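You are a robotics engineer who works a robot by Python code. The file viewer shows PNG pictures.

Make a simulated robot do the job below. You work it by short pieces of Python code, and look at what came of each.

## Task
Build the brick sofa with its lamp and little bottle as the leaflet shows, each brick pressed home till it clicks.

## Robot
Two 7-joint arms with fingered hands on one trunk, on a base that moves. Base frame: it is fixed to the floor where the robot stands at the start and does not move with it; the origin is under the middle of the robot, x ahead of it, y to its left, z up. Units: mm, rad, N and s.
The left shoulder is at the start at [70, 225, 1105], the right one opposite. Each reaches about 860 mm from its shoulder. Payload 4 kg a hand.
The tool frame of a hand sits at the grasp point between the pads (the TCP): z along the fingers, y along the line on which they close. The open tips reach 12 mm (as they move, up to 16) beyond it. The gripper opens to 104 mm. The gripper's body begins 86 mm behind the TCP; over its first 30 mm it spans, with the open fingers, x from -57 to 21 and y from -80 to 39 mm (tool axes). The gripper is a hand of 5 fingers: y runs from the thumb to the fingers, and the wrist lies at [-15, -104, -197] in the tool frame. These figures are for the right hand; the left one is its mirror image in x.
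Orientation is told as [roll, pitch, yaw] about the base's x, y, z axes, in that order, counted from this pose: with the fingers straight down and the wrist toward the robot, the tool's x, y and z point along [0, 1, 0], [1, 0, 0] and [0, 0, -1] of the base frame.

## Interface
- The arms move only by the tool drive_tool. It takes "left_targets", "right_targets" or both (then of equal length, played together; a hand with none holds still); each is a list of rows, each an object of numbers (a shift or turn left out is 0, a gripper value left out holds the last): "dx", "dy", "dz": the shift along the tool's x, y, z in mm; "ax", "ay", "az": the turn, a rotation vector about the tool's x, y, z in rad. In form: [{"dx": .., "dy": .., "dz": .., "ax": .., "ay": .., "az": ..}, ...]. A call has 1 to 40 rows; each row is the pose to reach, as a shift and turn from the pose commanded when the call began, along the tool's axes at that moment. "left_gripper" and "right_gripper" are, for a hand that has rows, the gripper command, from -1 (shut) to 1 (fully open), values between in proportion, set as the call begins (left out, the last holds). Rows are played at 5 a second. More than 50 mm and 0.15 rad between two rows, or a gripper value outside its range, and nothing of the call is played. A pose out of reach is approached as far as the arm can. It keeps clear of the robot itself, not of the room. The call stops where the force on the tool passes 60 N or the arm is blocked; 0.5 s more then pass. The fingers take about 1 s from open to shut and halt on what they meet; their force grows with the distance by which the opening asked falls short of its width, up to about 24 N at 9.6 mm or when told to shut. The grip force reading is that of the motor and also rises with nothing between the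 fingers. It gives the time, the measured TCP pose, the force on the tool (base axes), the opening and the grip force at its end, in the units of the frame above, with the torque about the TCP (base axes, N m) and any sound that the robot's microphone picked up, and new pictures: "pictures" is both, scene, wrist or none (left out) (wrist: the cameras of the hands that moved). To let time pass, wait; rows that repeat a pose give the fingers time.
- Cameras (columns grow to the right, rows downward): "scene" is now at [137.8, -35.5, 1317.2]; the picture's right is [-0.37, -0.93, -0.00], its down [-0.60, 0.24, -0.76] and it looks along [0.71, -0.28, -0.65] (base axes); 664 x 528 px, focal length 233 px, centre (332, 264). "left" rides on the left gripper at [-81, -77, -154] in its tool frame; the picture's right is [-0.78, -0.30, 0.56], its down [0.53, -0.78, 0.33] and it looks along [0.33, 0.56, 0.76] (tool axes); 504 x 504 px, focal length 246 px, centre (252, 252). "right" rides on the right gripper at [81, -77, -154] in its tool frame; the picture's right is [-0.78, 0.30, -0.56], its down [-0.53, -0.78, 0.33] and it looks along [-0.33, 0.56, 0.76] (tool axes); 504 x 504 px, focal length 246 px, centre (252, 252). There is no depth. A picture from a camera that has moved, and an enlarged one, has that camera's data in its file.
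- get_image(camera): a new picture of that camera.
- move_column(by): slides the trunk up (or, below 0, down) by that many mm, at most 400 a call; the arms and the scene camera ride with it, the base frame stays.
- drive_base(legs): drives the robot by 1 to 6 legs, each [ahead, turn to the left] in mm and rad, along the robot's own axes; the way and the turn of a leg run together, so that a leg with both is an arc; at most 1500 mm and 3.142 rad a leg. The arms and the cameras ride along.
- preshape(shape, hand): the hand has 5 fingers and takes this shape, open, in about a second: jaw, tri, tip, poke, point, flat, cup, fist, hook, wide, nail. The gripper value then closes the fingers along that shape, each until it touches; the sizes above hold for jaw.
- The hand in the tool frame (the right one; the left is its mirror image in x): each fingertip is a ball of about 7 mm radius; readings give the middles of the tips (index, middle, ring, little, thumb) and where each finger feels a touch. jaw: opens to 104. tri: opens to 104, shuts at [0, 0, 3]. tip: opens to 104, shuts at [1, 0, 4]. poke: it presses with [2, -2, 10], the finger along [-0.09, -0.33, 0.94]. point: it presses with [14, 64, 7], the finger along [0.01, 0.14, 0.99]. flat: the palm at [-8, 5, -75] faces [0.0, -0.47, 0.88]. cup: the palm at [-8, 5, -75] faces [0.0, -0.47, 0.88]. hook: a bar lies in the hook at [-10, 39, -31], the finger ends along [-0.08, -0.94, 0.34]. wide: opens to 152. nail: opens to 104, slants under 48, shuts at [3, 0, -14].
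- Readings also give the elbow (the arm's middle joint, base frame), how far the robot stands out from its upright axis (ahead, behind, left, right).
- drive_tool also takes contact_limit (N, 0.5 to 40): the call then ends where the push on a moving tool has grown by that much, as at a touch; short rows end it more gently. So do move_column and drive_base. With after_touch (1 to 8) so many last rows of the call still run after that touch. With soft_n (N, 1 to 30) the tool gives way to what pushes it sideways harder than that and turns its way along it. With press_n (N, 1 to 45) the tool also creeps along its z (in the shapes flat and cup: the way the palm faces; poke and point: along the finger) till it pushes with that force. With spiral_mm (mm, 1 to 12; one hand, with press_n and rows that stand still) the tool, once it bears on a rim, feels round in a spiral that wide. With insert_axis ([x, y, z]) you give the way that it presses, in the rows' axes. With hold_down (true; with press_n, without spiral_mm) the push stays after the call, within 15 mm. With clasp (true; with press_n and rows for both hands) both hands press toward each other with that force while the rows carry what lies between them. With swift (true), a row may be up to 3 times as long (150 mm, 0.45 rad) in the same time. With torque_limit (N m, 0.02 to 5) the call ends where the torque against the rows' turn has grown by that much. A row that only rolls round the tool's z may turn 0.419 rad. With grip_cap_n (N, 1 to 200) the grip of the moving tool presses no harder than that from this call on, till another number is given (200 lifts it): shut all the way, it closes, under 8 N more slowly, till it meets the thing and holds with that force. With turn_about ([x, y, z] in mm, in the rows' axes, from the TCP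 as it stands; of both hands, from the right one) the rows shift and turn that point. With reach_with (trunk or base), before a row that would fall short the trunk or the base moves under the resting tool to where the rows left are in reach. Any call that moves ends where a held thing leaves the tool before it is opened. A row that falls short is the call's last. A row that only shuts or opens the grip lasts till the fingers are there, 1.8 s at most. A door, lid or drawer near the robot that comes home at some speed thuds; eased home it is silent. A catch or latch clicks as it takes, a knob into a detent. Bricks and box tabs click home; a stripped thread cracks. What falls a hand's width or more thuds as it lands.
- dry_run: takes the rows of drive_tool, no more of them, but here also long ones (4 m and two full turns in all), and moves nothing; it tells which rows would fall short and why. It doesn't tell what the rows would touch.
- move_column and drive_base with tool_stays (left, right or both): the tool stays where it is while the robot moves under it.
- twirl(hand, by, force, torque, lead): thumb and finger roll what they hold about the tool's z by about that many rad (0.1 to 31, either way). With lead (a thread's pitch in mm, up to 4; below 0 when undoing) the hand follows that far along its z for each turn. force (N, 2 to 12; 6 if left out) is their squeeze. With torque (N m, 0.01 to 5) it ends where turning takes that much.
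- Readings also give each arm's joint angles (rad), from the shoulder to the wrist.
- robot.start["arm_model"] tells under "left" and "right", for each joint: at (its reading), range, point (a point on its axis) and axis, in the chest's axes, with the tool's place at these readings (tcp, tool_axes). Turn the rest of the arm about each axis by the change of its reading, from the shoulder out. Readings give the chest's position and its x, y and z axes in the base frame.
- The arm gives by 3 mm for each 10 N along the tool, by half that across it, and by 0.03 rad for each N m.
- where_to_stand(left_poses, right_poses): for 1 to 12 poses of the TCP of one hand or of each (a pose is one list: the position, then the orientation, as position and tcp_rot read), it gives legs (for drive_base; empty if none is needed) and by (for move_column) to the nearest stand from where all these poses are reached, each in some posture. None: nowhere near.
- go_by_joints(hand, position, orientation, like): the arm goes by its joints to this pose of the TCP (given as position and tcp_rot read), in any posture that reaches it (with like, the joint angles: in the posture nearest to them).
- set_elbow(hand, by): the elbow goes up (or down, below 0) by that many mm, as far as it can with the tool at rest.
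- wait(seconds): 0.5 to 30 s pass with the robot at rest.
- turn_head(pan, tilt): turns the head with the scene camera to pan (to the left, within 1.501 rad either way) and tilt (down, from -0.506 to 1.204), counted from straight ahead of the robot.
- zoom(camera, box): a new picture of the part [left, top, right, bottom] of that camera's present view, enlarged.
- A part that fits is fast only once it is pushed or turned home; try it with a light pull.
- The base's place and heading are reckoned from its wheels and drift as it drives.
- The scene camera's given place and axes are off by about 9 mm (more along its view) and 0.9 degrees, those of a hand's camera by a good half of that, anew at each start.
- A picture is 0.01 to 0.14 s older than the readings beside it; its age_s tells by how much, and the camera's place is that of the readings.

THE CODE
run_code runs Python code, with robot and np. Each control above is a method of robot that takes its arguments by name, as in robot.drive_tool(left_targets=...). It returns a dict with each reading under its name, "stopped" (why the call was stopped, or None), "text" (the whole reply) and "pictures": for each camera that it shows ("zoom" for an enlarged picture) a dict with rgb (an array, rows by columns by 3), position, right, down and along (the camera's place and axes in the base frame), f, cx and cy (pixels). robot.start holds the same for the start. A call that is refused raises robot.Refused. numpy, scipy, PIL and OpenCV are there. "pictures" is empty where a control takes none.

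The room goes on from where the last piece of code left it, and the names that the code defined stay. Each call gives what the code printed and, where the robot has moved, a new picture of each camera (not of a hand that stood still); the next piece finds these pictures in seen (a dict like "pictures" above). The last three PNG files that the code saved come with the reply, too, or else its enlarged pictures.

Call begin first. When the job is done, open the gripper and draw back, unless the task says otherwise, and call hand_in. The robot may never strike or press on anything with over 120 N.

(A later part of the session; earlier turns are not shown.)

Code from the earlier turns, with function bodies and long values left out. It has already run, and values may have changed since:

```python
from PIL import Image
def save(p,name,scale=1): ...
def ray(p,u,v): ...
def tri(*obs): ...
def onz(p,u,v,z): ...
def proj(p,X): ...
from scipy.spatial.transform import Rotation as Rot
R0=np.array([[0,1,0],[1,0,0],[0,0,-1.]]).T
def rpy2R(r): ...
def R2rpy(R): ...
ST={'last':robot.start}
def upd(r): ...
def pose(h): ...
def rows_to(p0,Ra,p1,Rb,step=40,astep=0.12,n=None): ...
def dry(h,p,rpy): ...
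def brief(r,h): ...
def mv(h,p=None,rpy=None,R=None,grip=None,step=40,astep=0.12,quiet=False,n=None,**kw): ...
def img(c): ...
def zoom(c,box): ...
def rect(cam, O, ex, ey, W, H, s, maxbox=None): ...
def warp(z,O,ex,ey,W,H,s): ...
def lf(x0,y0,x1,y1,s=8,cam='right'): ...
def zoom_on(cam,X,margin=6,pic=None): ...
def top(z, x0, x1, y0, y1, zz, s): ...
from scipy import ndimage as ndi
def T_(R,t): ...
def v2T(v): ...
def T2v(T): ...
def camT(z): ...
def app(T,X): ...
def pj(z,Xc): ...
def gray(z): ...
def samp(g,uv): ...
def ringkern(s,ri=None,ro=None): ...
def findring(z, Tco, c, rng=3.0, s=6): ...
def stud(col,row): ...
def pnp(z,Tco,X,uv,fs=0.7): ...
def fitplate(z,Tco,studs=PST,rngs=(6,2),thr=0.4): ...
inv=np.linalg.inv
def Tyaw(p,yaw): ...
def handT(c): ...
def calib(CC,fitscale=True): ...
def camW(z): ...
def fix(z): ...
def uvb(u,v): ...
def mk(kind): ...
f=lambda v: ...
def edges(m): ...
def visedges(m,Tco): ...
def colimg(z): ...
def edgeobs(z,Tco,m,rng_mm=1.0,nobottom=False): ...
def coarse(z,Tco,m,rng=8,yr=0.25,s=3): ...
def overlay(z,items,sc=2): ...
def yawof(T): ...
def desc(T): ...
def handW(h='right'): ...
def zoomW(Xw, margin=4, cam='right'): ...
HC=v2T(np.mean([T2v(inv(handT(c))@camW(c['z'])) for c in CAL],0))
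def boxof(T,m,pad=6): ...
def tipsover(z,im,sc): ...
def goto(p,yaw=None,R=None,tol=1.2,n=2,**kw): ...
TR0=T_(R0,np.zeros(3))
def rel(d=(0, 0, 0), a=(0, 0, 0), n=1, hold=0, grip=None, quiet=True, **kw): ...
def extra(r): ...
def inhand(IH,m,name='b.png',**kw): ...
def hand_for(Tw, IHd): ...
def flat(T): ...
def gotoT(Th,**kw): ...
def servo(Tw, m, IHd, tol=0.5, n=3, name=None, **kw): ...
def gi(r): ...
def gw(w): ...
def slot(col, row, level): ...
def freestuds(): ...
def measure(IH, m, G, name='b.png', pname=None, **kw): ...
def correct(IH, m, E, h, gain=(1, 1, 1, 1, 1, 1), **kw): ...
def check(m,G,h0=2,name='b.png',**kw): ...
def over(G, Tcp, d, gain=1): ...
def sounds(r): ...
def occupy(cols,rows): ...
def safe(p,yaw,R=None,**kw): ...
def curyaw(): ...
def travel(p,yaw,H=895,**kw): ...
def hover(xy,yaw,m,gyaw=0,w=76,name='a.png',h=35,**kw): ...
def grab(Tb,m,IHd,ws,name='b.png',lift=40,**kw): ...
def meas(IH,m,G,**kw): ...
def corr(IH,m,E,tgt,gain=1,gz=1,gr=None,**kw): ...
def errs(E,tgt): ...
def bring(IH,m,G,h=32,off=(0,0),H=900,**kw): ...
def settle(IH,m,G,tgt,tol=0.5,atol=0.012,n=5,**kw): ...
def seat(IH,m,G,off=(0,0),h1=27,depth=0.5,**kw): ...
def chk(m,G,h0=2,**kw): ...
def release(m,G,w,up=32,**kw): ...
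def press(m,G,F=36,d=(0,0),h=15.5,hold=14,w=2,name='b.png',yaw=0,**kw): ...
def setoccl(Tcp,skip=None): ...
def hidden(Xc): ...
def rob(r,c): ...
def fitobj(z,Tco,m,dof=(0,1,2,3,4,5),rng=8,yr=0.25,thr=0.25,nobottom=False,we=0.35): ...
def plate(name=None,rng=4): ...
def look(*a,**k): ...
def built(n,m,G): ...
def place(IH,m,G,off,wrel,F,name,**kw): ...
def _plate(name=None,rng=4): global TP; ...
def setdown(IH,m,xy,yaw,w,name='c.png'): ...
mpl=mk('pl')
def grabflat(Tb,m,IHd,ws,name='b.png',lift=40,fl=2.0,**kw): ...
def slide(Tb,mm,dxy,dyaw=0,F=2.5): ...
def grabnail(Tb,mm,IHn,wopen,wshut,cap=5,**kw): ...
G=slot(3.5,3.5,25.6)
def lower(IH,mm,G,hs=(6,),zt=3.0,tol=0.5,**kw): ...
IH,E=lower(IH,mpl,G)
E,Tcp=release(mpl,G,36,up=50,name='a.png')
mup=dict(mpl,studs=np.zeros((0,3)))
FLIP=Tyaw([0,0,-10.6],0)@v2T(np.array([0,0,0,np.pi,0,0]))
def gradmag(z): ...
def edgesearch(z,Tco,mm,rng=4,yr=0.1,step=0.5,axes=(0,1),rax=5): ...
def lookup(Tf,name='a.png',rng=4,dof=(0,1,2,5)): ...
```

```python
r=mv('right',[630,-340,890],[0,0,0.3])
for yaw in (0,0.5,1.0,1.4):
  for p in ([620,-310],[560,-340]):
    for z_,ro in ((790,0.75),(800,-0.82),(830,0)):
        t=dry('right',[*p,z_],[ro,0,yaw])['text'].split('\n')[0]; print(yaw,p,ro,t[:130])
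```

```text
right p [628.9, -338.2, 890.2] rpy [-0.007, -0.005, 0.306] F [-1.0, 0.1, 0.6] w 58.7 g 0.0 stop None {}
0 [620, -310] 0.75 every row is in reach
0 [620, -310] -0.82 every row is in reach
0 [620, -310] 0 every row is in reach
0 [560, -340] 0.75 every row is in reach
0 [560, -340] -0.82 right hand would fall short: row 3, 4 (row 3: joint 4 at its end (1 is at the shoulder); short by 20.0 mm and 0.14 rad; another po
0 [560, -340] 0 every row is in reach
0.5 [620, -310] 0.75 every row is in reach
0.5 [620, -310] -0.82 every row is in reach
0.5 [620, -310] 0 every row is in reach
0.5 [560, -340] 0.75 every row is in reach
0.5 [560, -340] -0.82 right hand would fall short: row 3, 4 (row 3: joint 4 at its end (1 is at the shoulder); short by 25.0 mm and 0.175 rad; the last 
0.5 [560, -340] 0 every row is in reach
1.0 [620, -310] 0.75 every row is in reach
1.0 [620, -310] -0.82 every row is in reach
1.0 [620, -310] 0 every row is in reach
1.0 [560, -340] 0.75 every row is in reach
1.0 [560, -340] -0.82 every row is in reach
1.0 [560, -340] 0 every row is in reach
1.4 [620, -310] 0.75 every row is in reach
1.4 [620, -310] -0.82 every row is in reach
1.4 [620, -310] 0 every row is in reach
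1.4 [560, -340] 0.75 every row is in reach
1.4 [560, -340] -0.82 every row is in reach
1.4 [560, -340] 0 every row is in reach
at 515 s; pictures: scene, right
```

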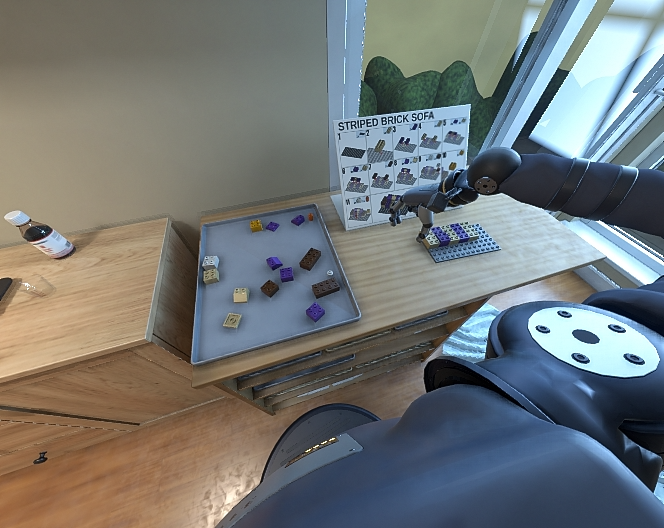

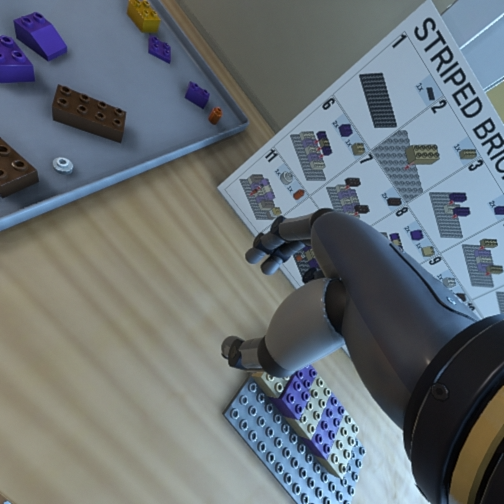

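```python
travel([581.6,118.5,835],1.064,grip=gw(42))
Tu,IHu=lookup(Tyaw([581.6,118.5,794.4],1.064))
def servoup(Tu,IHd,tol=0.7,n=3,name='a.png',rng=3):
    for i in range(n):
        Tu,IH=lookup(flat(Tu),name,rng=rng); D=T2v(IH@inv(IHd))
        d=IH[:3,3]-IHd[:3,3]; a=Rot.from_matrix(IH[:3,:3]@IHd[:3,:3].T).as_rotvec(); print('  off',d,a.round(3))
        if (np.abs(d).max()<tol and np.abs(a).max()<0.015) or i==n-1: break
        r=rel(d*(1 if np.abs(d).max()>2 else .7),a*.8,n=2,contact_limit=3)
    return flat(Tu),IH
gotoT(hand_for(flat(Tu),Tyaw([0,0,-14],0)))
Tu,IH=servoup(Tu,Tyaw([0,0,-13],0),tol=1)
r=rel((0,0,-10),n=3,contact_limit=2)
Tu,IH=servoup(Tu,Tyaw([0,0,-1.3],0),name='b.png'); gi(ST['last'])
```

```text
up xyz 580.90 120.37 795.42 rpy 0.000 0.000 1.071 | IH xyz -1.09 -1.69 -38.24 rpy 0.001 0.005 0.006 rings 0/0 rms -1.00 edges 89 med 0.04
up xyz 579.99 120.42 795.81 rpy 0.000 -0.000 1.067 | IH xyz -0.18 1.26 -13.52 rpy 0.000 0.004 -0.005 rings 0/0 rms -1.00 edges 94 med 0.05
  off [-0.18  1.26 -0.52] [ 0.    0.   -0.01]
up xyz 581.49 120.12 795.84 rpy 0.000 0.000 1.070 | IH xyz -1.43 1.07 -11.89 rpy 0.000 0.004 -0.005 rings 0/0 rms -1.00 edges 89 med 0.05
  off [-1.43  1.07  1.11] [ 0.    0.   -0.01]
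up xyz 580.50 120.66 794.79 rpy 0.000 0.000 1.067 | IH xyz -0.05 0.55 -13.15 rpy -0.000 0.004 0.003 rings 0/0 rms -1.00 edges 95 med 0.05
  off [-0.05  0.55 -0.15] [-0.  0.  0.]
up xyz 580.93 119.98 795.80 rpy 0.000 0.000 1.066 | IH xyz -0.74 0.38 -3.14 rpy -0.000 0.004 0.003 rings 0/0 rms -1.00 edges 99 med 0.06
  off [-0.74  0.38 -1.84] [-0.  0.  0.]
up xyz 580.93 120.41 795.81 rpy 0.000 0.000 1.067 | IH xyz 0.11 1.55 -2.17 rpy 0.000 -0.006 0.003 rings 0/0 rms -1.00 edges 99 med 0.05
  off [ 0.11  1.55 -0.87] [ 0.   -0.01  0.  ]
up xyz 580.10 119.42 796.22 rpy -0.000 0.000 1.067 | IH xyz -0.30 0.04 -1.91 rpy 0.001 0.004 -0.006 rings 0/0 rms -1.00 edges 98 med 0.06
  off [-0.3   0.04 -0.61] [ 0.    0.   -0.01]
w 42.3 g 0.0 F [-0.3, 1.1, -0.6] tips [[9.5, 27.9, 4.2], [-8.8, 28.0, 4.3], [-0.3, -28.7, 3.5]] touch [[2.1, 14.1, -8.8], None, None, None, [1.7, -16.9, -12.6]] None
at 529 s; pictures: scene, right, a.png, b.png
```

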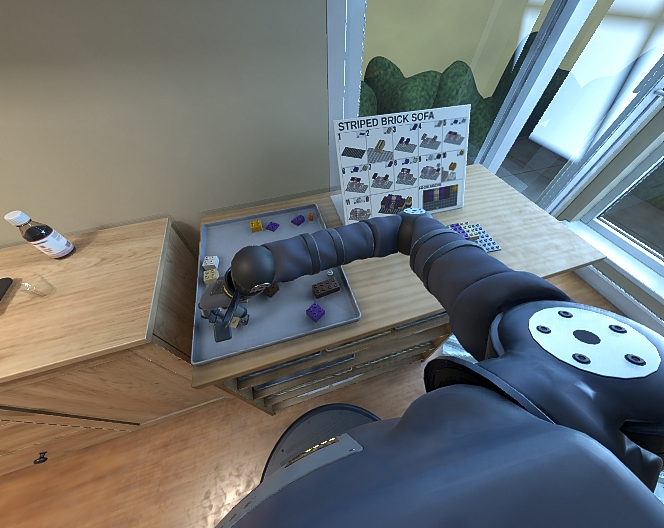

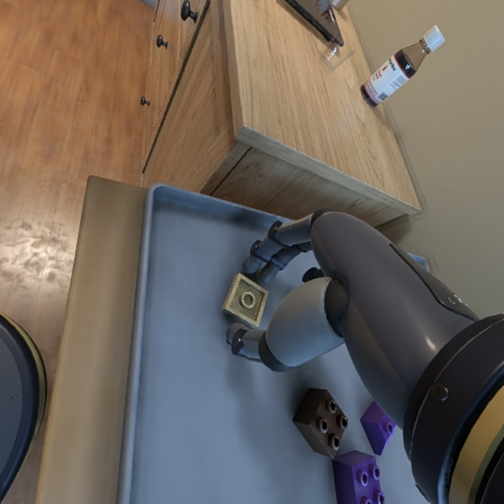

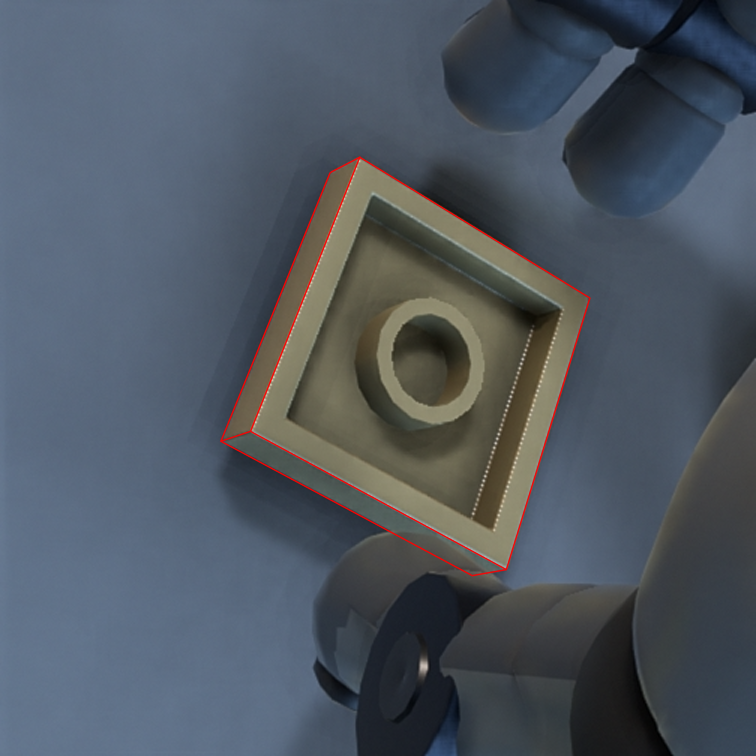

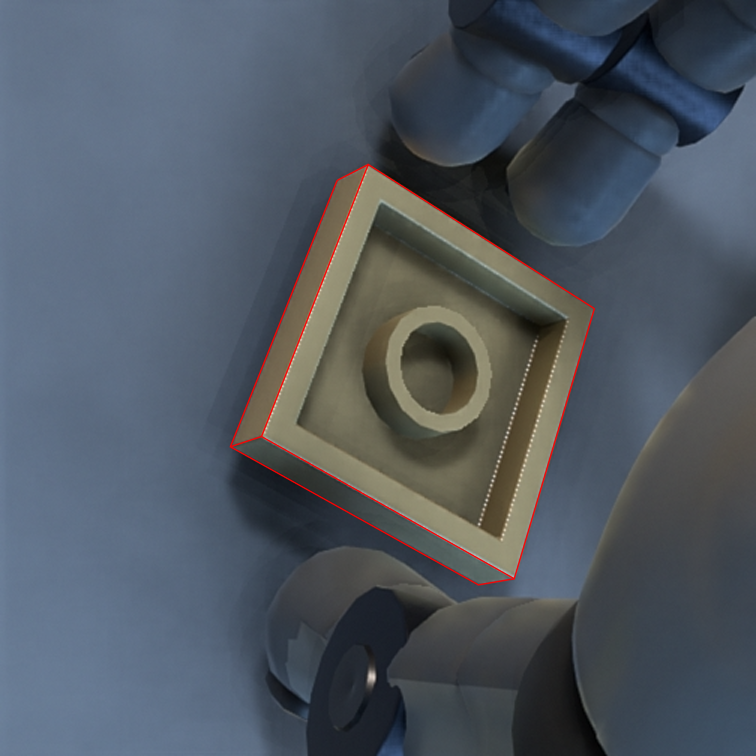

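```python
def upd(r):
    if 'right_position' in r: ST['last']=r
    return r
def ihup(IH,name='b.png',rng=2):
    setoccl(None); z=zoomW(boxof(handW()@inv(TR0)@IH@FLIP,mup,10)); Tco=edgesearch(z,inv(HC)@inv(TR0)@IH@FLIP,mup,rng)
    Tco,info=fitobj(z,Tco,mup,rng=0,we=1); IH=TR0@HC@Tco@inv(FLIP); print('IH',desc(IH),info)
    if name: Image.fromarray(overlay(z,[(Tco,mup,(255,0,0))],1.5)).save(name)
    return IH
r=rel((0,0,-0.7))
r=rel(grip=gw(33),hold=3,grip_cap_n=5); gi(r)
r=rel(grip=gw(26.5),hold=4); gi(r)
IH=ihup(IH,'a.png')
r=rel((0,0,8),n=2); gi(r)
IH=ihup(IH)
```

```text
w 34.9 g 0.1 F [0.8, -0.4, 0.6] tips [[8.9, 24.1, 4.0], [-9.5, 22.5, 4.5], [0.5, -24.6, 3.5]] touch None None
w 25.8 g 1.0 F [0.8, -0.3, 0.7] tips [[9.6, 18.8, 3.7], [-9.1, 18.7, 2.6], [0.2, -19.4, 3.4]] touch [[9.0, 15.7, 3.1], [-8.9, 15.7, 2.9], None, None, [0.1, -14.6, 2.9]] None
IH xyz 0.74 0.06 -1.52 rpy -0.015 -0.005 -0.011 rings 0/0 rms -1.00 edges 62 med 0.02
w 25.4 g 0.9 F [0.7, 0.7, 0.5] tips [[9.2, 19.0, 4.4], [-9.1, 18.7, 2.6], [0.4, -20.1, 2.8]] touch None None
IH xyz 0.13 0.31 -1.17 rpy -0.061 0.001 -0.010 rings 0/0 rms -1.00 edges 66 med 0.02
at 534 s; pictures: scene, right, a.png, b.png
```

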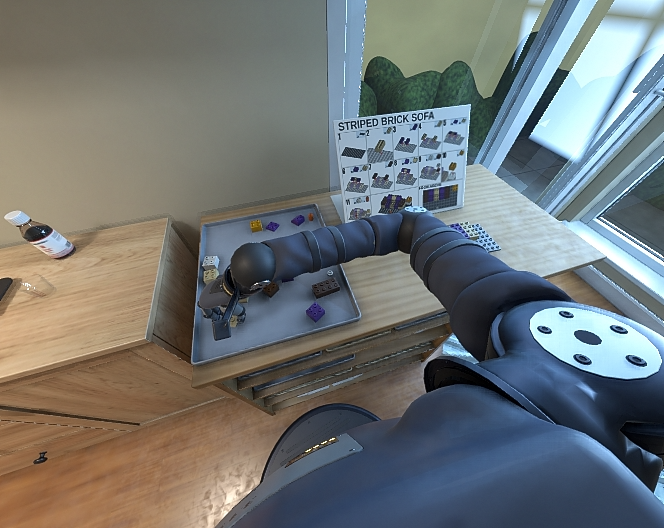

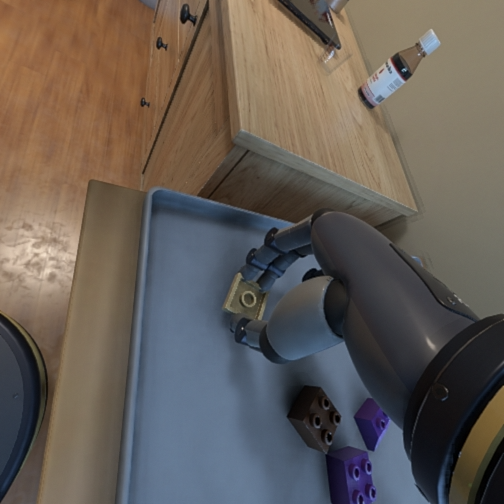

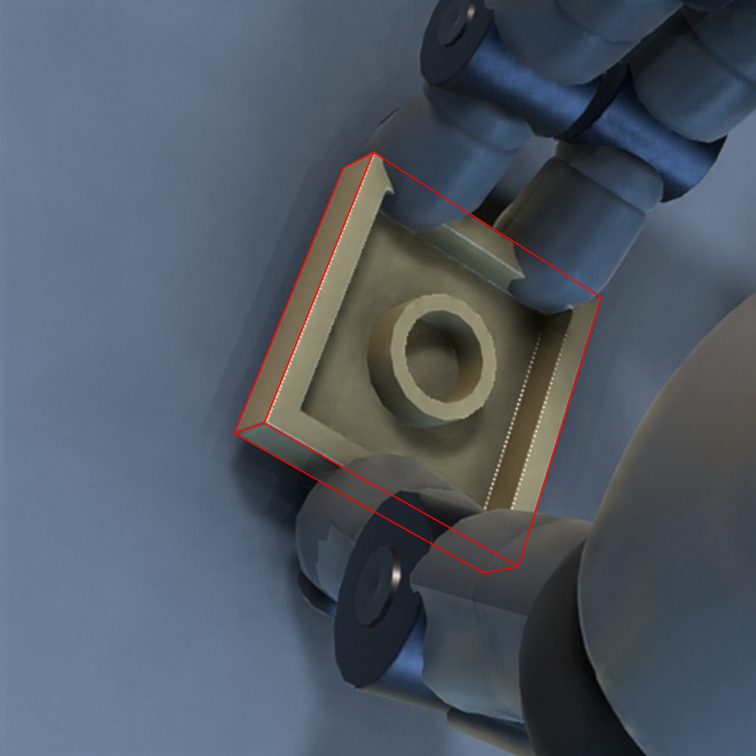

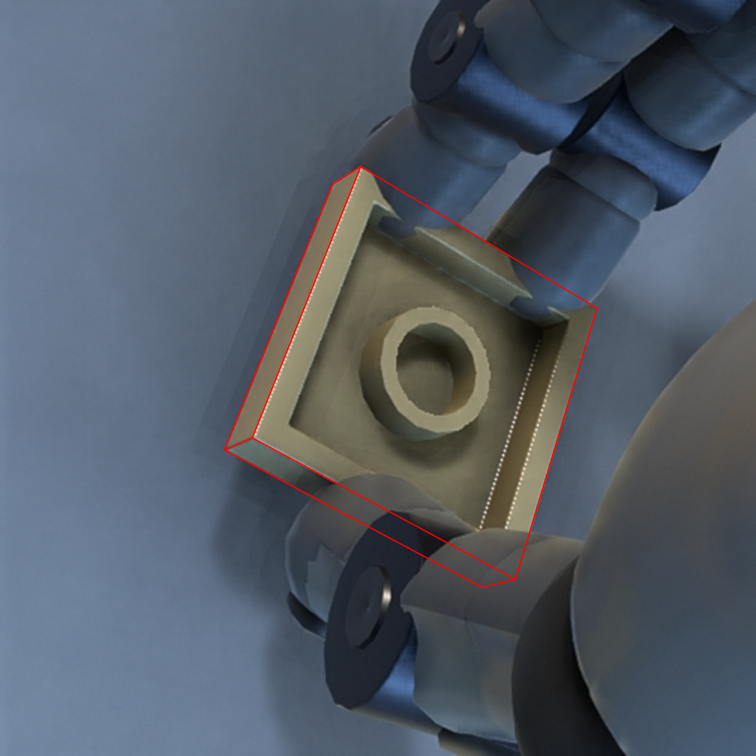

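```python
r=rel((0,0,40),n=4); IH=ihup(IH,None)
safe(np.array([620,-100,850.]),1.1); safe(np.array([580,-280,850.]),1.2); gi(ST['last'])
IH=ihup(IH,'a.png')
gotoT(hand_for(Tyaw([578,-280,800],1.2),IH))
r=rel((0,0,-6),n=3,contact_limit=2); gi(r); print(r['right_position'])
r=rel(hold=5,press_n=1.5); gi(r); print(r['right_position'])
r=rel(grip=gw(44),hold=3); r=rel((0,0,35),n=3)
Tu,IHu=lookup(Tyaw([578,-280,791],1.2),'b.png',dof=(0,1,2,5))
```

```text
IH xyz 0.45 0.01 -1.77 rpy -0.069 -0.003 -0.004 rings 0/0 rms -1.00 edges 65 med 0.03
w 25.5 g 0.2 F [0.4, -0.2, 0.2] tips [[9.2, 19.0, 4.4], [-9.1, 18.7, 2.6], [0.4, -20.1, 2.8]] touch None None
IH xyz 0.32 0.05 -1.57 rpy -0.055 0.015 -0.008 rings 0/0 rms -1.00 edges 65 med 0.03
w 25.5 g 0.2 F [-0.2, -0.7, 0.0] tips [[9.2, 19.0, 4.4], [-9.1, 18.7, 2.6], [0.4, -20.1, 2.8]] touch None None
[579.3, -279.6, 796.8]
w 25.5 g 0.2 F [0.5, -0.2, 0.1] tips [[9.2, 19.0, 4.4], [-9.1, 18.7, 2.6], [0.4, -20.1, 2.8]] touch None None
[579.5, -278.6, 793.3]
up xyz 578.00 -279.40 791.32 rpy 0.000 0.000 1.208 | IH xyz 1.33 0.32 -36.29 rpy -0.054 0.014 -0.000 rings 0/0 rms -1.00 edges 87 med 0.02
at 546 s; pictures: scene, right, a.png, b.png
```

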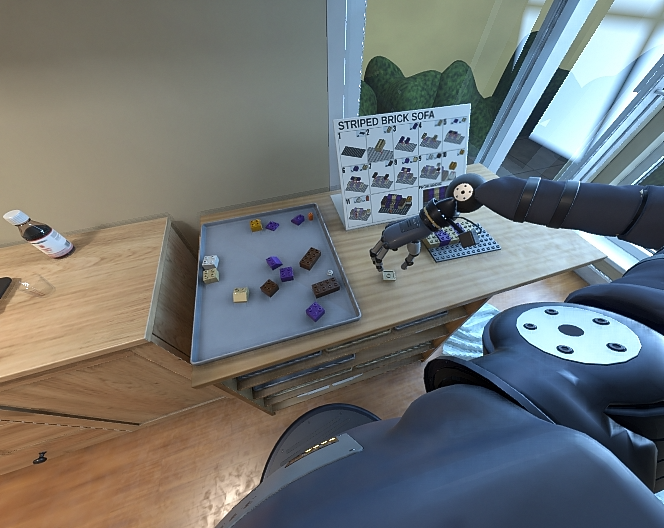

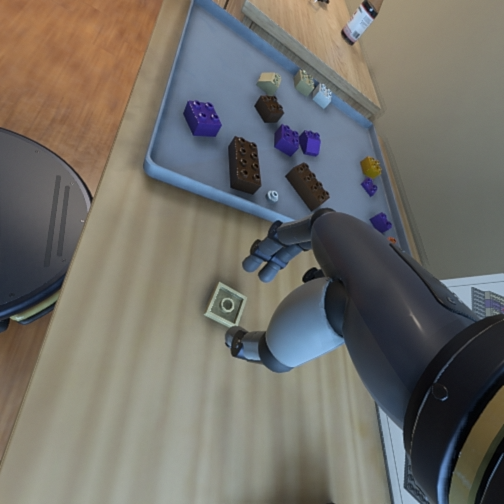

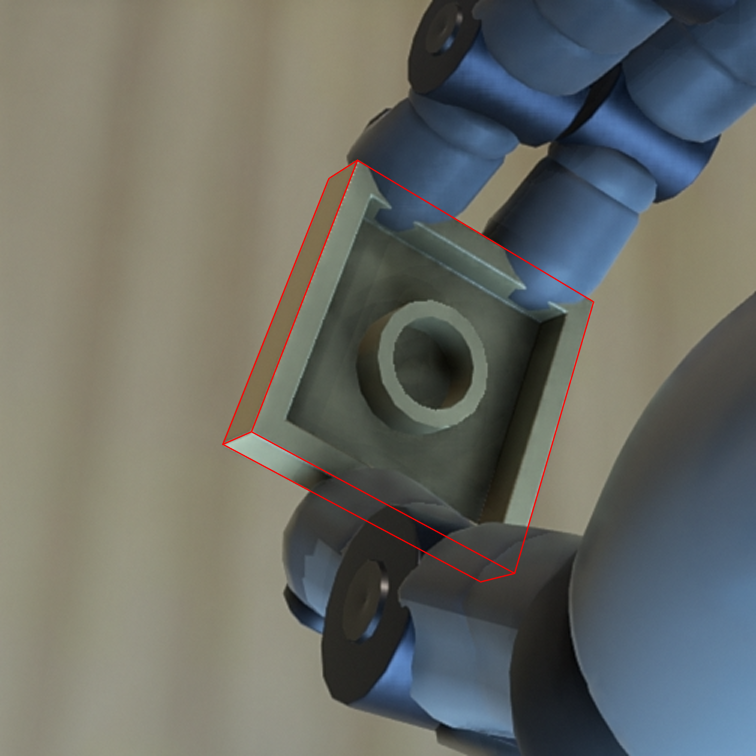

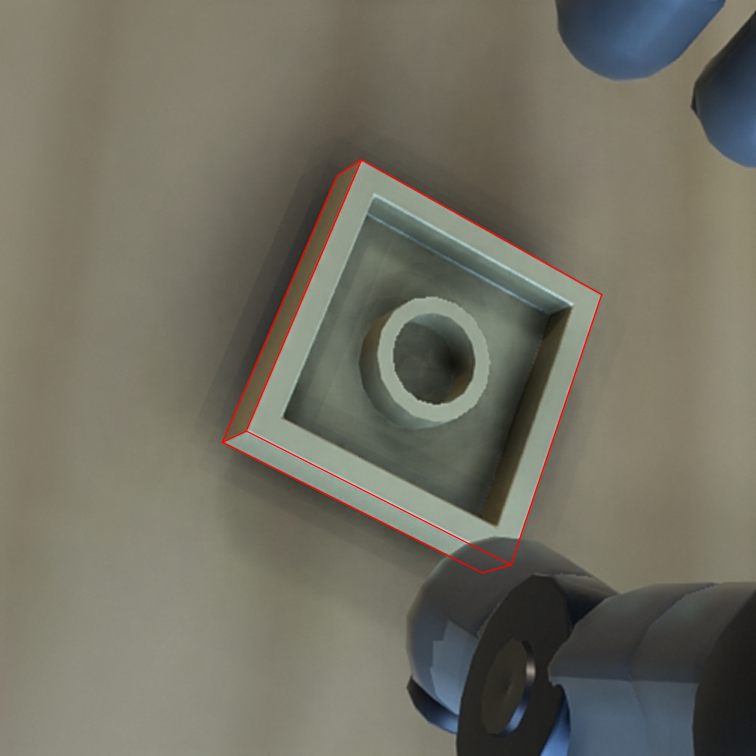

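```python
def Rx(a): return v2T(np.array([0,0,0,a,0,0.]))
def Tz(h): return Tyaw([0,0,h],0)
Tu=flat(Tu)
r=rel((0,0,20))
r=upd(robot.preshape(shape='tip',hand='right')); r=rel(grip=gw(43),hold=4); gi(r); print(r['right_fingertips'])
RO1=0.73
def ihd(h): return inv(Tz(h-2.8)@Rx(RO1)@Tz(3.5))
Th=hand_for(Tu,ihd(45)); safe(Th[:3,3],None,R=Th[:3,:3]); print(ST['last']['right_joint angles'],ST['last']['right_elbow'])
r=gotoT(hand_for(Tu,ihd(18)),contact_limit=3)
Tu,IH=servoup(Tu,ihd(16),tol=1)
save(zoom('scene',[350,180,510,310]),'b.png',1.5)
```

```text
w 42.6 g 0.0 F [-0.4, -0.2, -0.3] tips [[0.2, 27.6, 4.2], [-8.8, -4.5, -46.4], [0.3, -29.8, 3.2]] touch None None
[[0.2, 27.6, 4.2], [-8.8, -4.5, -46.4], [-26.0, -7.2, -55.2], [-36.6, -9.4, -61.7], [0.3, -29.8, 3.2]]
[0.965, 1.377, -1.197, 1.581, 2.405, -1.442, -0.771] [384.9, -514.7, 1045.9]
up xyz 577.95 -280.80 790.69 rpy 0.000 0.000 1.209 | IH xyz 1.07 -10.35 -15.95 rpy -0.721 0.005 0.003 rings 0/0 rms -1.00 edges 88 med 0.04
  off [ 1.07 -1.55 -2.61] [0.01 0.01 0.  ]
up xyz 577.91 -279.75 790.93 rpy 0.000 0.000 1.209 | IH xyz -0.89 -9.05 -13.42 rpy -0.732 0.001 -0.005 rings 0/0 rms -1.00 edges 82 med 0.03
  off [-0.89 -0.25 -0.08] [-0.    0.   -0.01]
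at 555 s; pictures: scene, right, a.png, b.png
```

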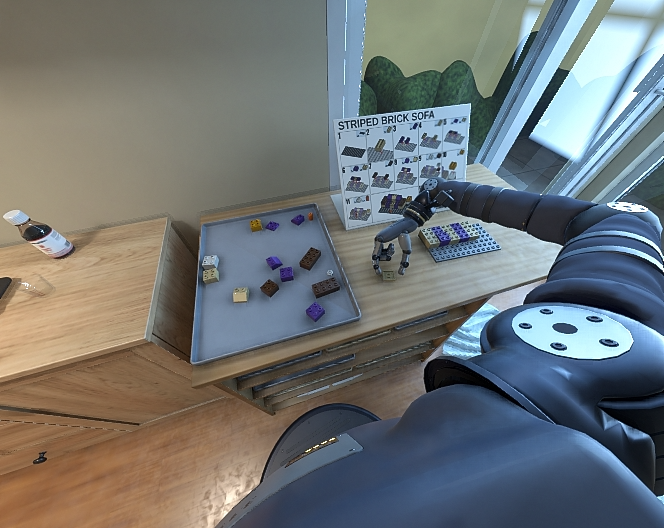

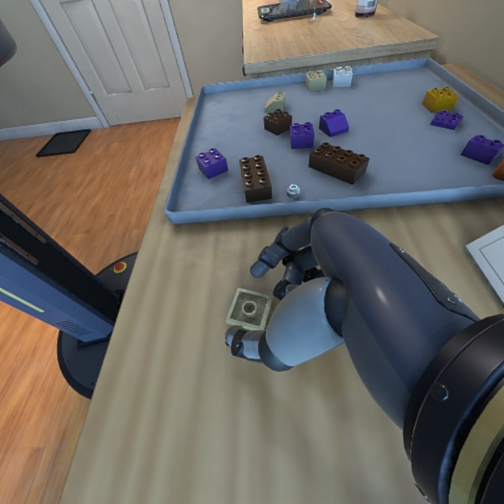

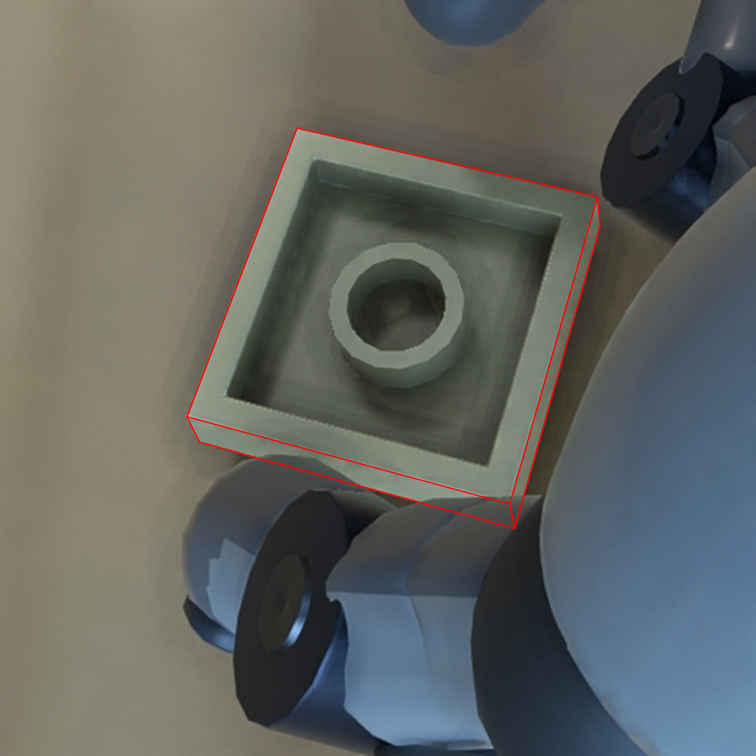

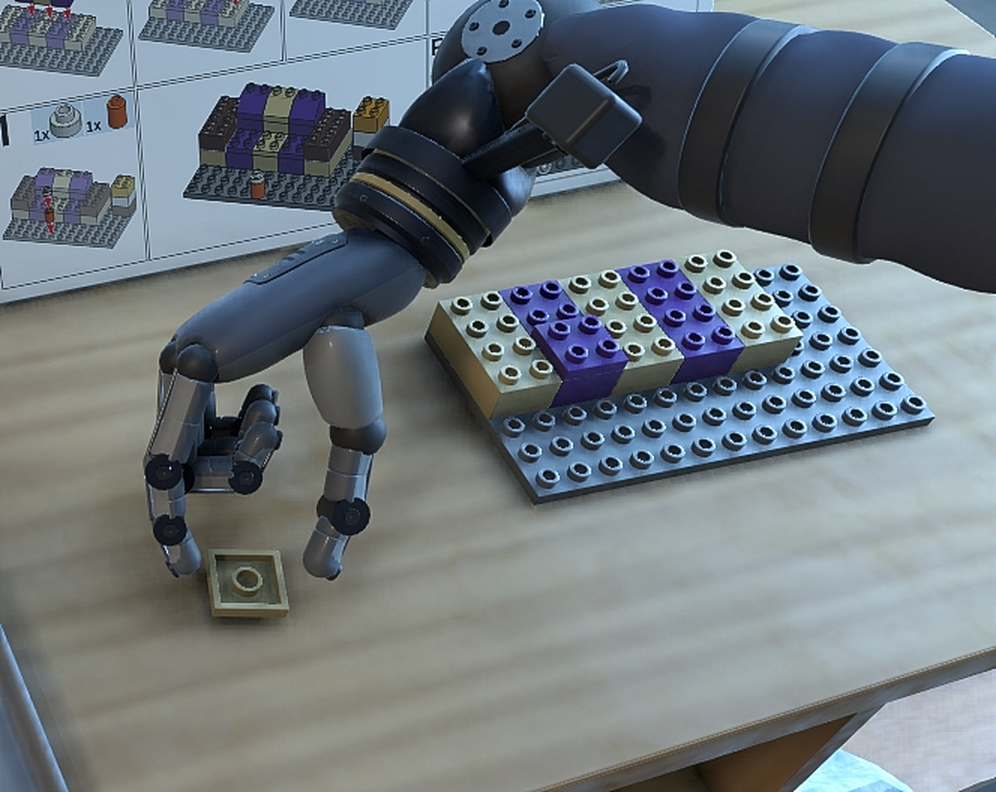

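```python
def wrel(d,**kw):
    return rel((handW()[:3,:3]@R0.T).T@np.array(d,float),**kw)
r=wrel((0,0,-12),n=6,contact_limit=2); gi(r)
Tu,IH=servoup(Tu,ihd(0.3),tol=0.6,n=4); gi(ST['last'])
print(desc(inv(IH)@Tz(-3.5)))
```

```text
w 42.6 g 0.1 F [0.6, -0.2, -0.2] tips [[0.2, 27.6, 4.2], [-8.8, -4.5, -46.4], [0.3, -29.8, 3.2]] touch None None
up xyz 576.89 -280.16 791.58 rpy 0.000 0.000 1.211 | IH xyz -1.17 -0.47 -4.05 rpy -0.731 -0.000 -0.003 rings 0/0 rms -1.00 edges 97 med 0.02
  off [-1.17 -2.14 -2.42] [-0. -0. -0.]
right p [581.6, -279.6, 791.8] rpy [0.731, -0.001, 1.214] F [0.3, -0.2, 0.4] w 42.6 g 0.0 stop stopped in row 2 (right hand): the force on the tool changed by as much as was asked; the commanded pose now lies on the row's line, as far along as the tool got {}
up xyz 576.96 -280.57 791.47 rpy 0.000 0.000 1.209 | IH xyz 0.13 0.69 -2.42 rpy -0.733 -0.001 -0.003 rings 0/0 rms -1.00 edges 97 med 0.03
  off [ 0.13 -0.97 -0.78] [-0. -0. -0.]
up xyz 578.13 -279.68 791.83 rpy 0.000 0.000 1.209 | IH xyz -0.20 0.68 -2.80 rpy -0.731 0.004 0.004 rings 0/0 rms -1.00 edges 97 med 0.02
  off [-0.2  -0.99 -1.16] [-0.  0.  0.]
up xyz 578.22 -281.21 791.39 rpy 0.000 0.000 1.211 | IH xyz 1.07 1.30 -2.64 rpy -0.729 -0.003 -0.000 rings 0/0 rms -1.00 edges 97 med 0.03
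  off [ 1.07 -0.37 -1.  ] [ 0. -0. -0.]
w 42.3 g 0.1 F [0.8, 0.9, 2.6] tips [[0.2, 27.6, 4.2], [-8.8, -4.5, -46.4], [1.5, -28.8, 3.0]] touch [None, None, None, None, [-4.8, -31.9, 11.8]] None
xyz -1.07 -0.40 -1.50 rpy 0.729 0.002 0.002
at 562 s; pictures: scene, right, a.png
```

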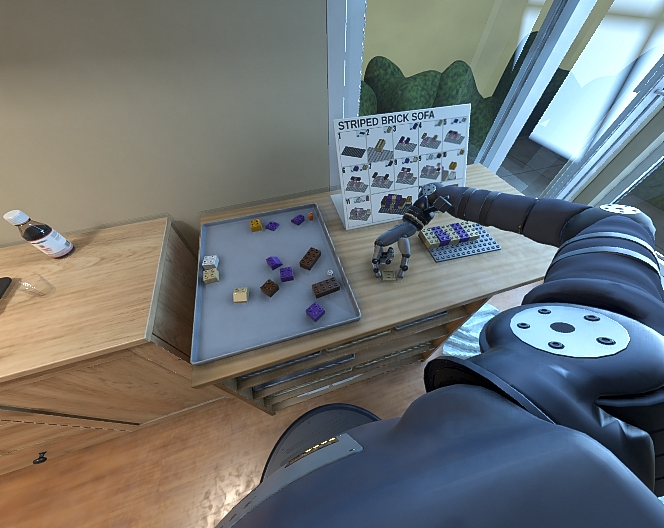

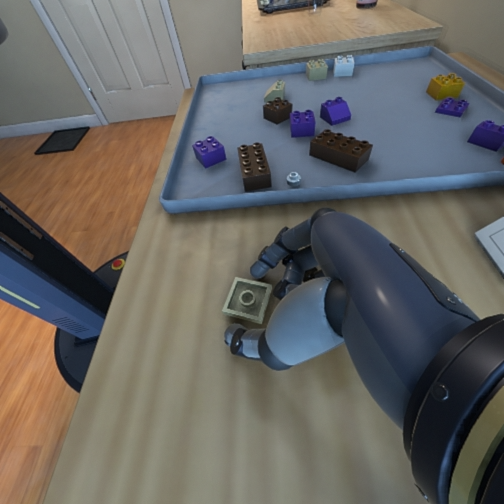

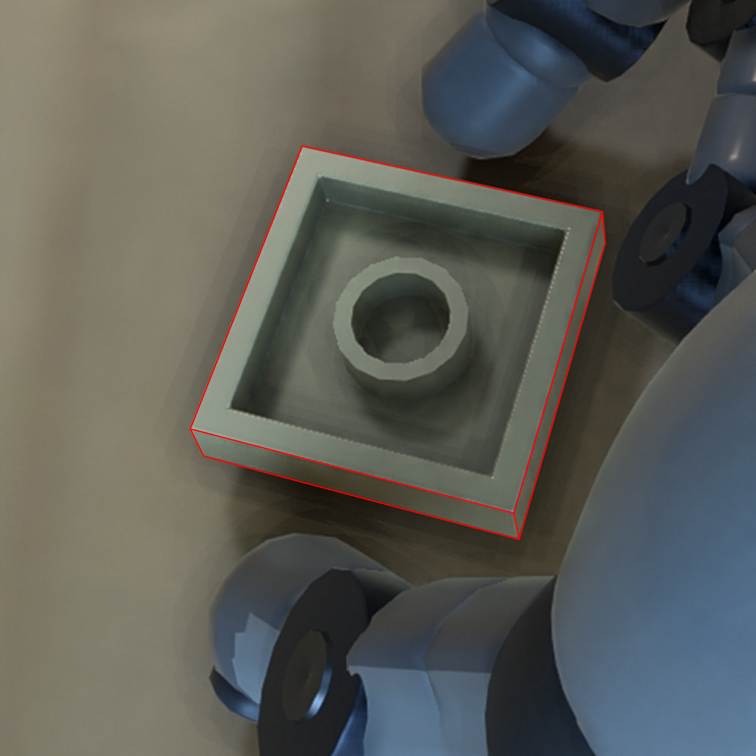

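```python
r=rel(grip=gw(33),hold=3,grip_cap_n=4); gi(r)
r=rel(grip=gw(25.5),hold=4); gi(r)
IH=ihup(IH,'a.png')
r=wrel((0,0,10),n=3); gi(r)
IH=ihup(IH); print(desc(inv(IH)@Tz(-3.5)))
```

```text
w 33.1 g 2.1 F [0.5, -0.5, 0.6] tips [[0.8, 22.5, 3.4], [-9.2, -3.9, -52.9], [1.2, -22.9, 2.3]] touch [[0.6, 16.1, 3.1], None, None, None, [-1.4, -18.6, 4.5]] None
w 29.2 g 3.7 F [0.7, -0.8, 2.4] tips [[-0.1, 21.0, 4.0], [-9.0, -3.4, -53.9], [1.3, -22.1, 3.1]] touch [[0.0, 15.8, 3.5], None, None, None, [-1.1, -18.9, 4.7]] None
IH xyz 0.27 1.10 -2.20 rpy -0.737 -0.008 -0.006 rings 0/0 rms -1.00 edges 74 med 0.01
w 30.4 g 3.1 F [0.2, -0.9, -0.4] tips [[0.4, 22.1, 2.9], [-9.0, -3.4, -53.9], [0.1, -22.4, 3.1]] touch [[0.3, 16.5, 3.0], None, None, None, [0.1, -15.0, 3.2]] None
IH xyz 0.42 0.59 -2.17 rpy -0.738 -0.007 0.030 rings 0/0 rms -1.00 edges 74 med 0.03
xyz -0.45 0.47 -1.37 rpy 0.738 0.025 -0.018
at 566 s; pictures: scene, right, a.png, b.png
```

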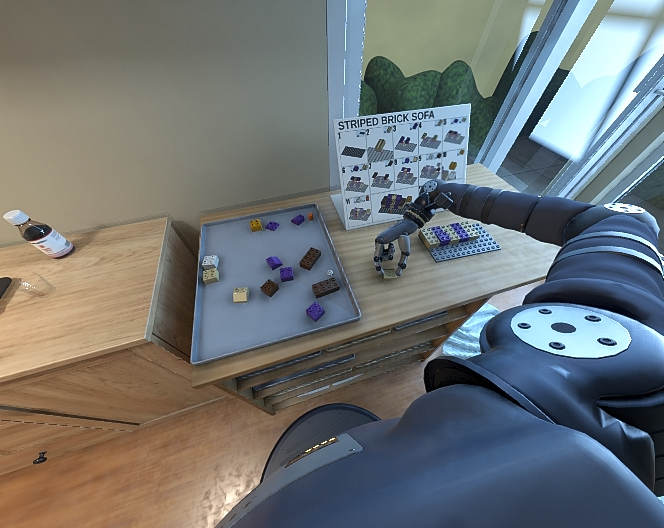

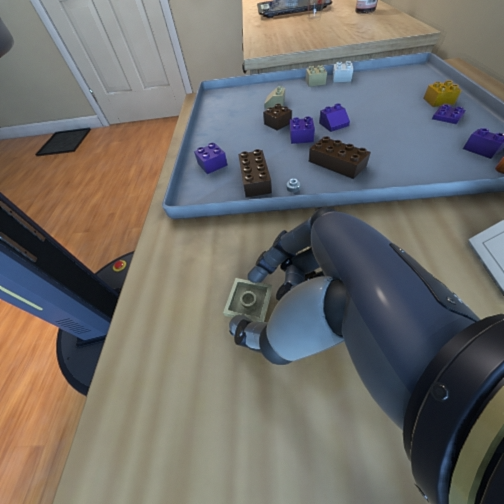

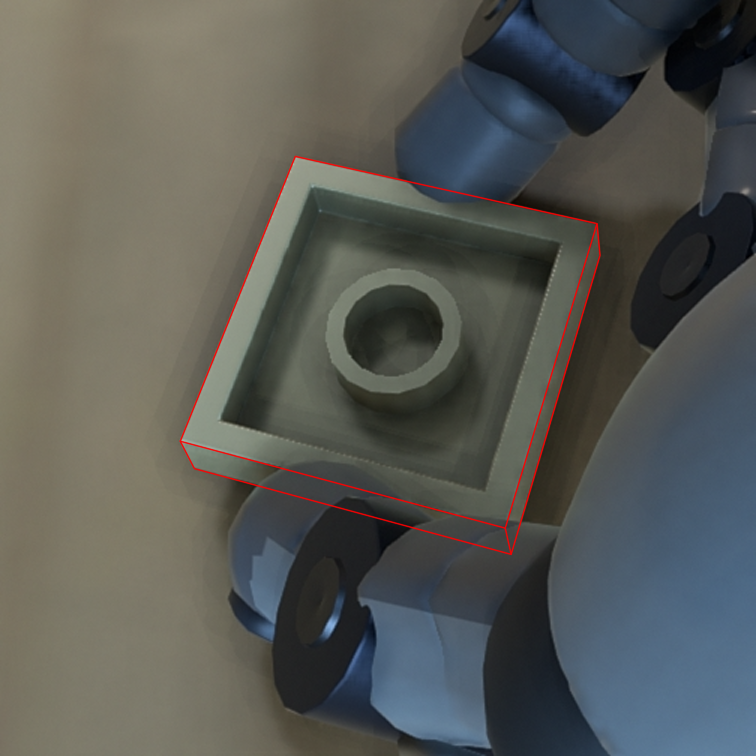

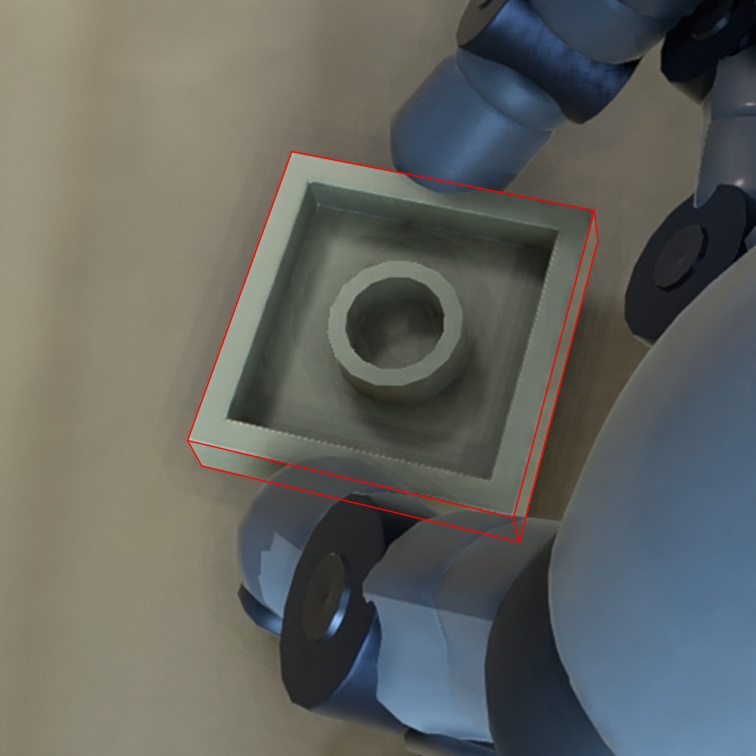

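```python
r=wrel((0,0,30),n=3)
def tiltpose(ro,zc,xy=(578,-280),yaw=1.21): return Tyaw([*xy,zc],yaw)@Rx(ro)@Tz(3.5)@TR0
for ro in (-0.84,-1.1,-1.3):
    for zc in (830,795):
        Th=tiltpose(ro,zc); p0,Ra=pose('right'); t=robot.dry_run(right_targets=rows_to(p0,Ra,Th[:3,3],Th[:3,:3],n=10))['text'].split('\n')[0]
        print(ro,zc,t[:200],'cam',(Th@HC)[:3,3])
sc=seen['scene']; print('edge',onz(sc,400,331,780),onz(sc,450,312,780),onz(sc,500,295,780))
Th=tiltpose(-0.6,835); safe(Th[:3,3],None,R=Th[:3,:3],astep=0.08); gi(ST['last']); IH=ihup(IH)
```

```text
-0.84 830 right hand would fall short: row 10 (row 10: joint 4 at its end (1 is at the shoulder); short by 4.0 mm and 0.192 rad; the last pose is in reach with the trunk moved by 50.0 mm; with reach_with the ro cam [ 385.36 -289.12  876.68]
-0.84 795 every row is in reach cam [ 385.36 -289.12  841.68]
-1.1 830 right hand would fall short: row 8, 9, 10 (row 8: joint 4 at its end (1 is at the shoulder); short by 2.0 mm and 0.087 rad; the last pose is in reach with the trunk moved by 50.0 mm; with reach_with t cam [ 379.7  -286.99  829.6 ]
-1.1 795 every row is in reach cam [ 379.7  -286.99  794.6 ]
-1.3 830 right hand would fall short: row 7, 8, 9, 10 (row 7: joint 4 at its end (1 is at the shoulder); short by 2.0 mm and 0.052 rad; the last pose is in reach with the trunk moved by 50.0 mm; with reach_wit cam [ 383.18 -288.3   793.24]
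-1.3 795 right hand would fall short: row 8 (row 8: joint 4 at its end (1 is at the shoulder); short by 2.0 mm and 0.105 rad; another posture of the arm reaches the last pose; with reach_with the robot looks f cam [ 383.18 -288.3   758.24]
edge [ 432.56 -231.41  780.  ] [ 434.38 -366.23  780.  ] [ 431.82 -512.6   780.  ]
w 31.2 g 2.6 F [0.0, -0.3, -0.5] tips [[0.4, 22.1, 2.9], [-8.6, -3.8, -53.3], [0.1, -22.4, 3.1]] touch [[-0.1, 16.4, 2.4], None, None, None, [-0.4, -14.7, 3.0]] None
IH xyz 0.41 0.93 -2.19 rpy -0.736 0.009 0.006 rings 0/0 rms -1.00 edges 76 med 0.03
at 570 s; pictures: scene, right, b.png
```

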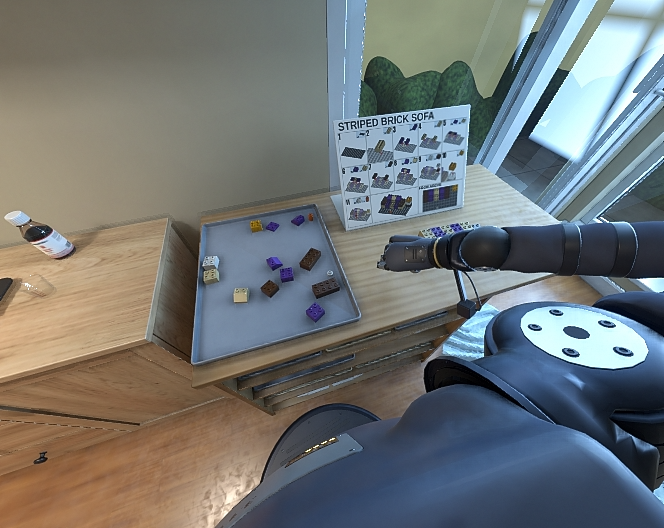

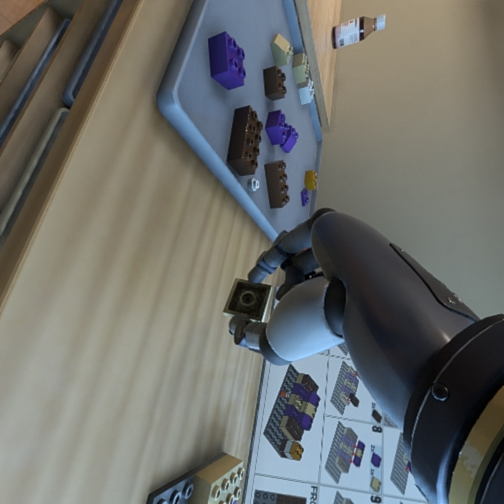

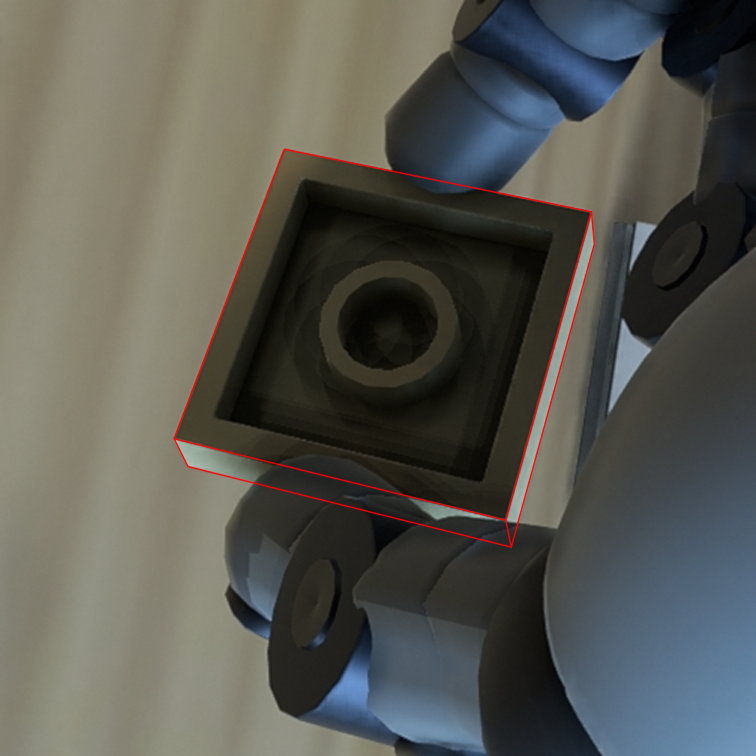

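```python
pz=fix(seen['right']); print('edge',onz(pz,50,205,780),onz(pz,130,50,780))
XY=(575,-315)
Th=tiltpose(-0.8,815,XY); safe(Th[:3,3],None,R=Th[:3,:3],astep=0.08)
Th=tiltpose(-1.27,808,XY); p0,Ra=pose('right'); t=robot.dry_run(right_targets=rows_to(p0,Ra,Th[:3,3],Th[:3,:3],n=10))['text'].split('\n')[0]; print(t)
if t.startswith('every'):
    r=mv('right',Th[:3,3],R=Th[:3,:3],astep=0.05,contact_limit=3); IH=ihup(IH); print(desc(handW()@inv(TR0)@IH),(handW()@HC)[:3,3])
    save(zoom('scene',[350,200,510,345]),'a.png',1.5)
```

```text
edge [ 457.85 -257.42  780.  ] [ 466.1  -143.63  780.  ]
every row is in reach
right p [573.3, -312.6, 808.0] rpy [-1.267, -0.001, 1.214] F [0.2, 0.0, 0.7] w 31.2 g 2.8 stop None {}
IH xyz 0.33 0.85 -2.47 rpy -0.726 0.009 0.009 rings 0/0 rms -1.00 edges 71 med 0.03
xyz 575.39 -313.03 806.45 rpy -1.994 0.011 1.208 [ 380.61 -322.43  776.05]
at 574 s; pictures: scene, right, b.png, a.png
```

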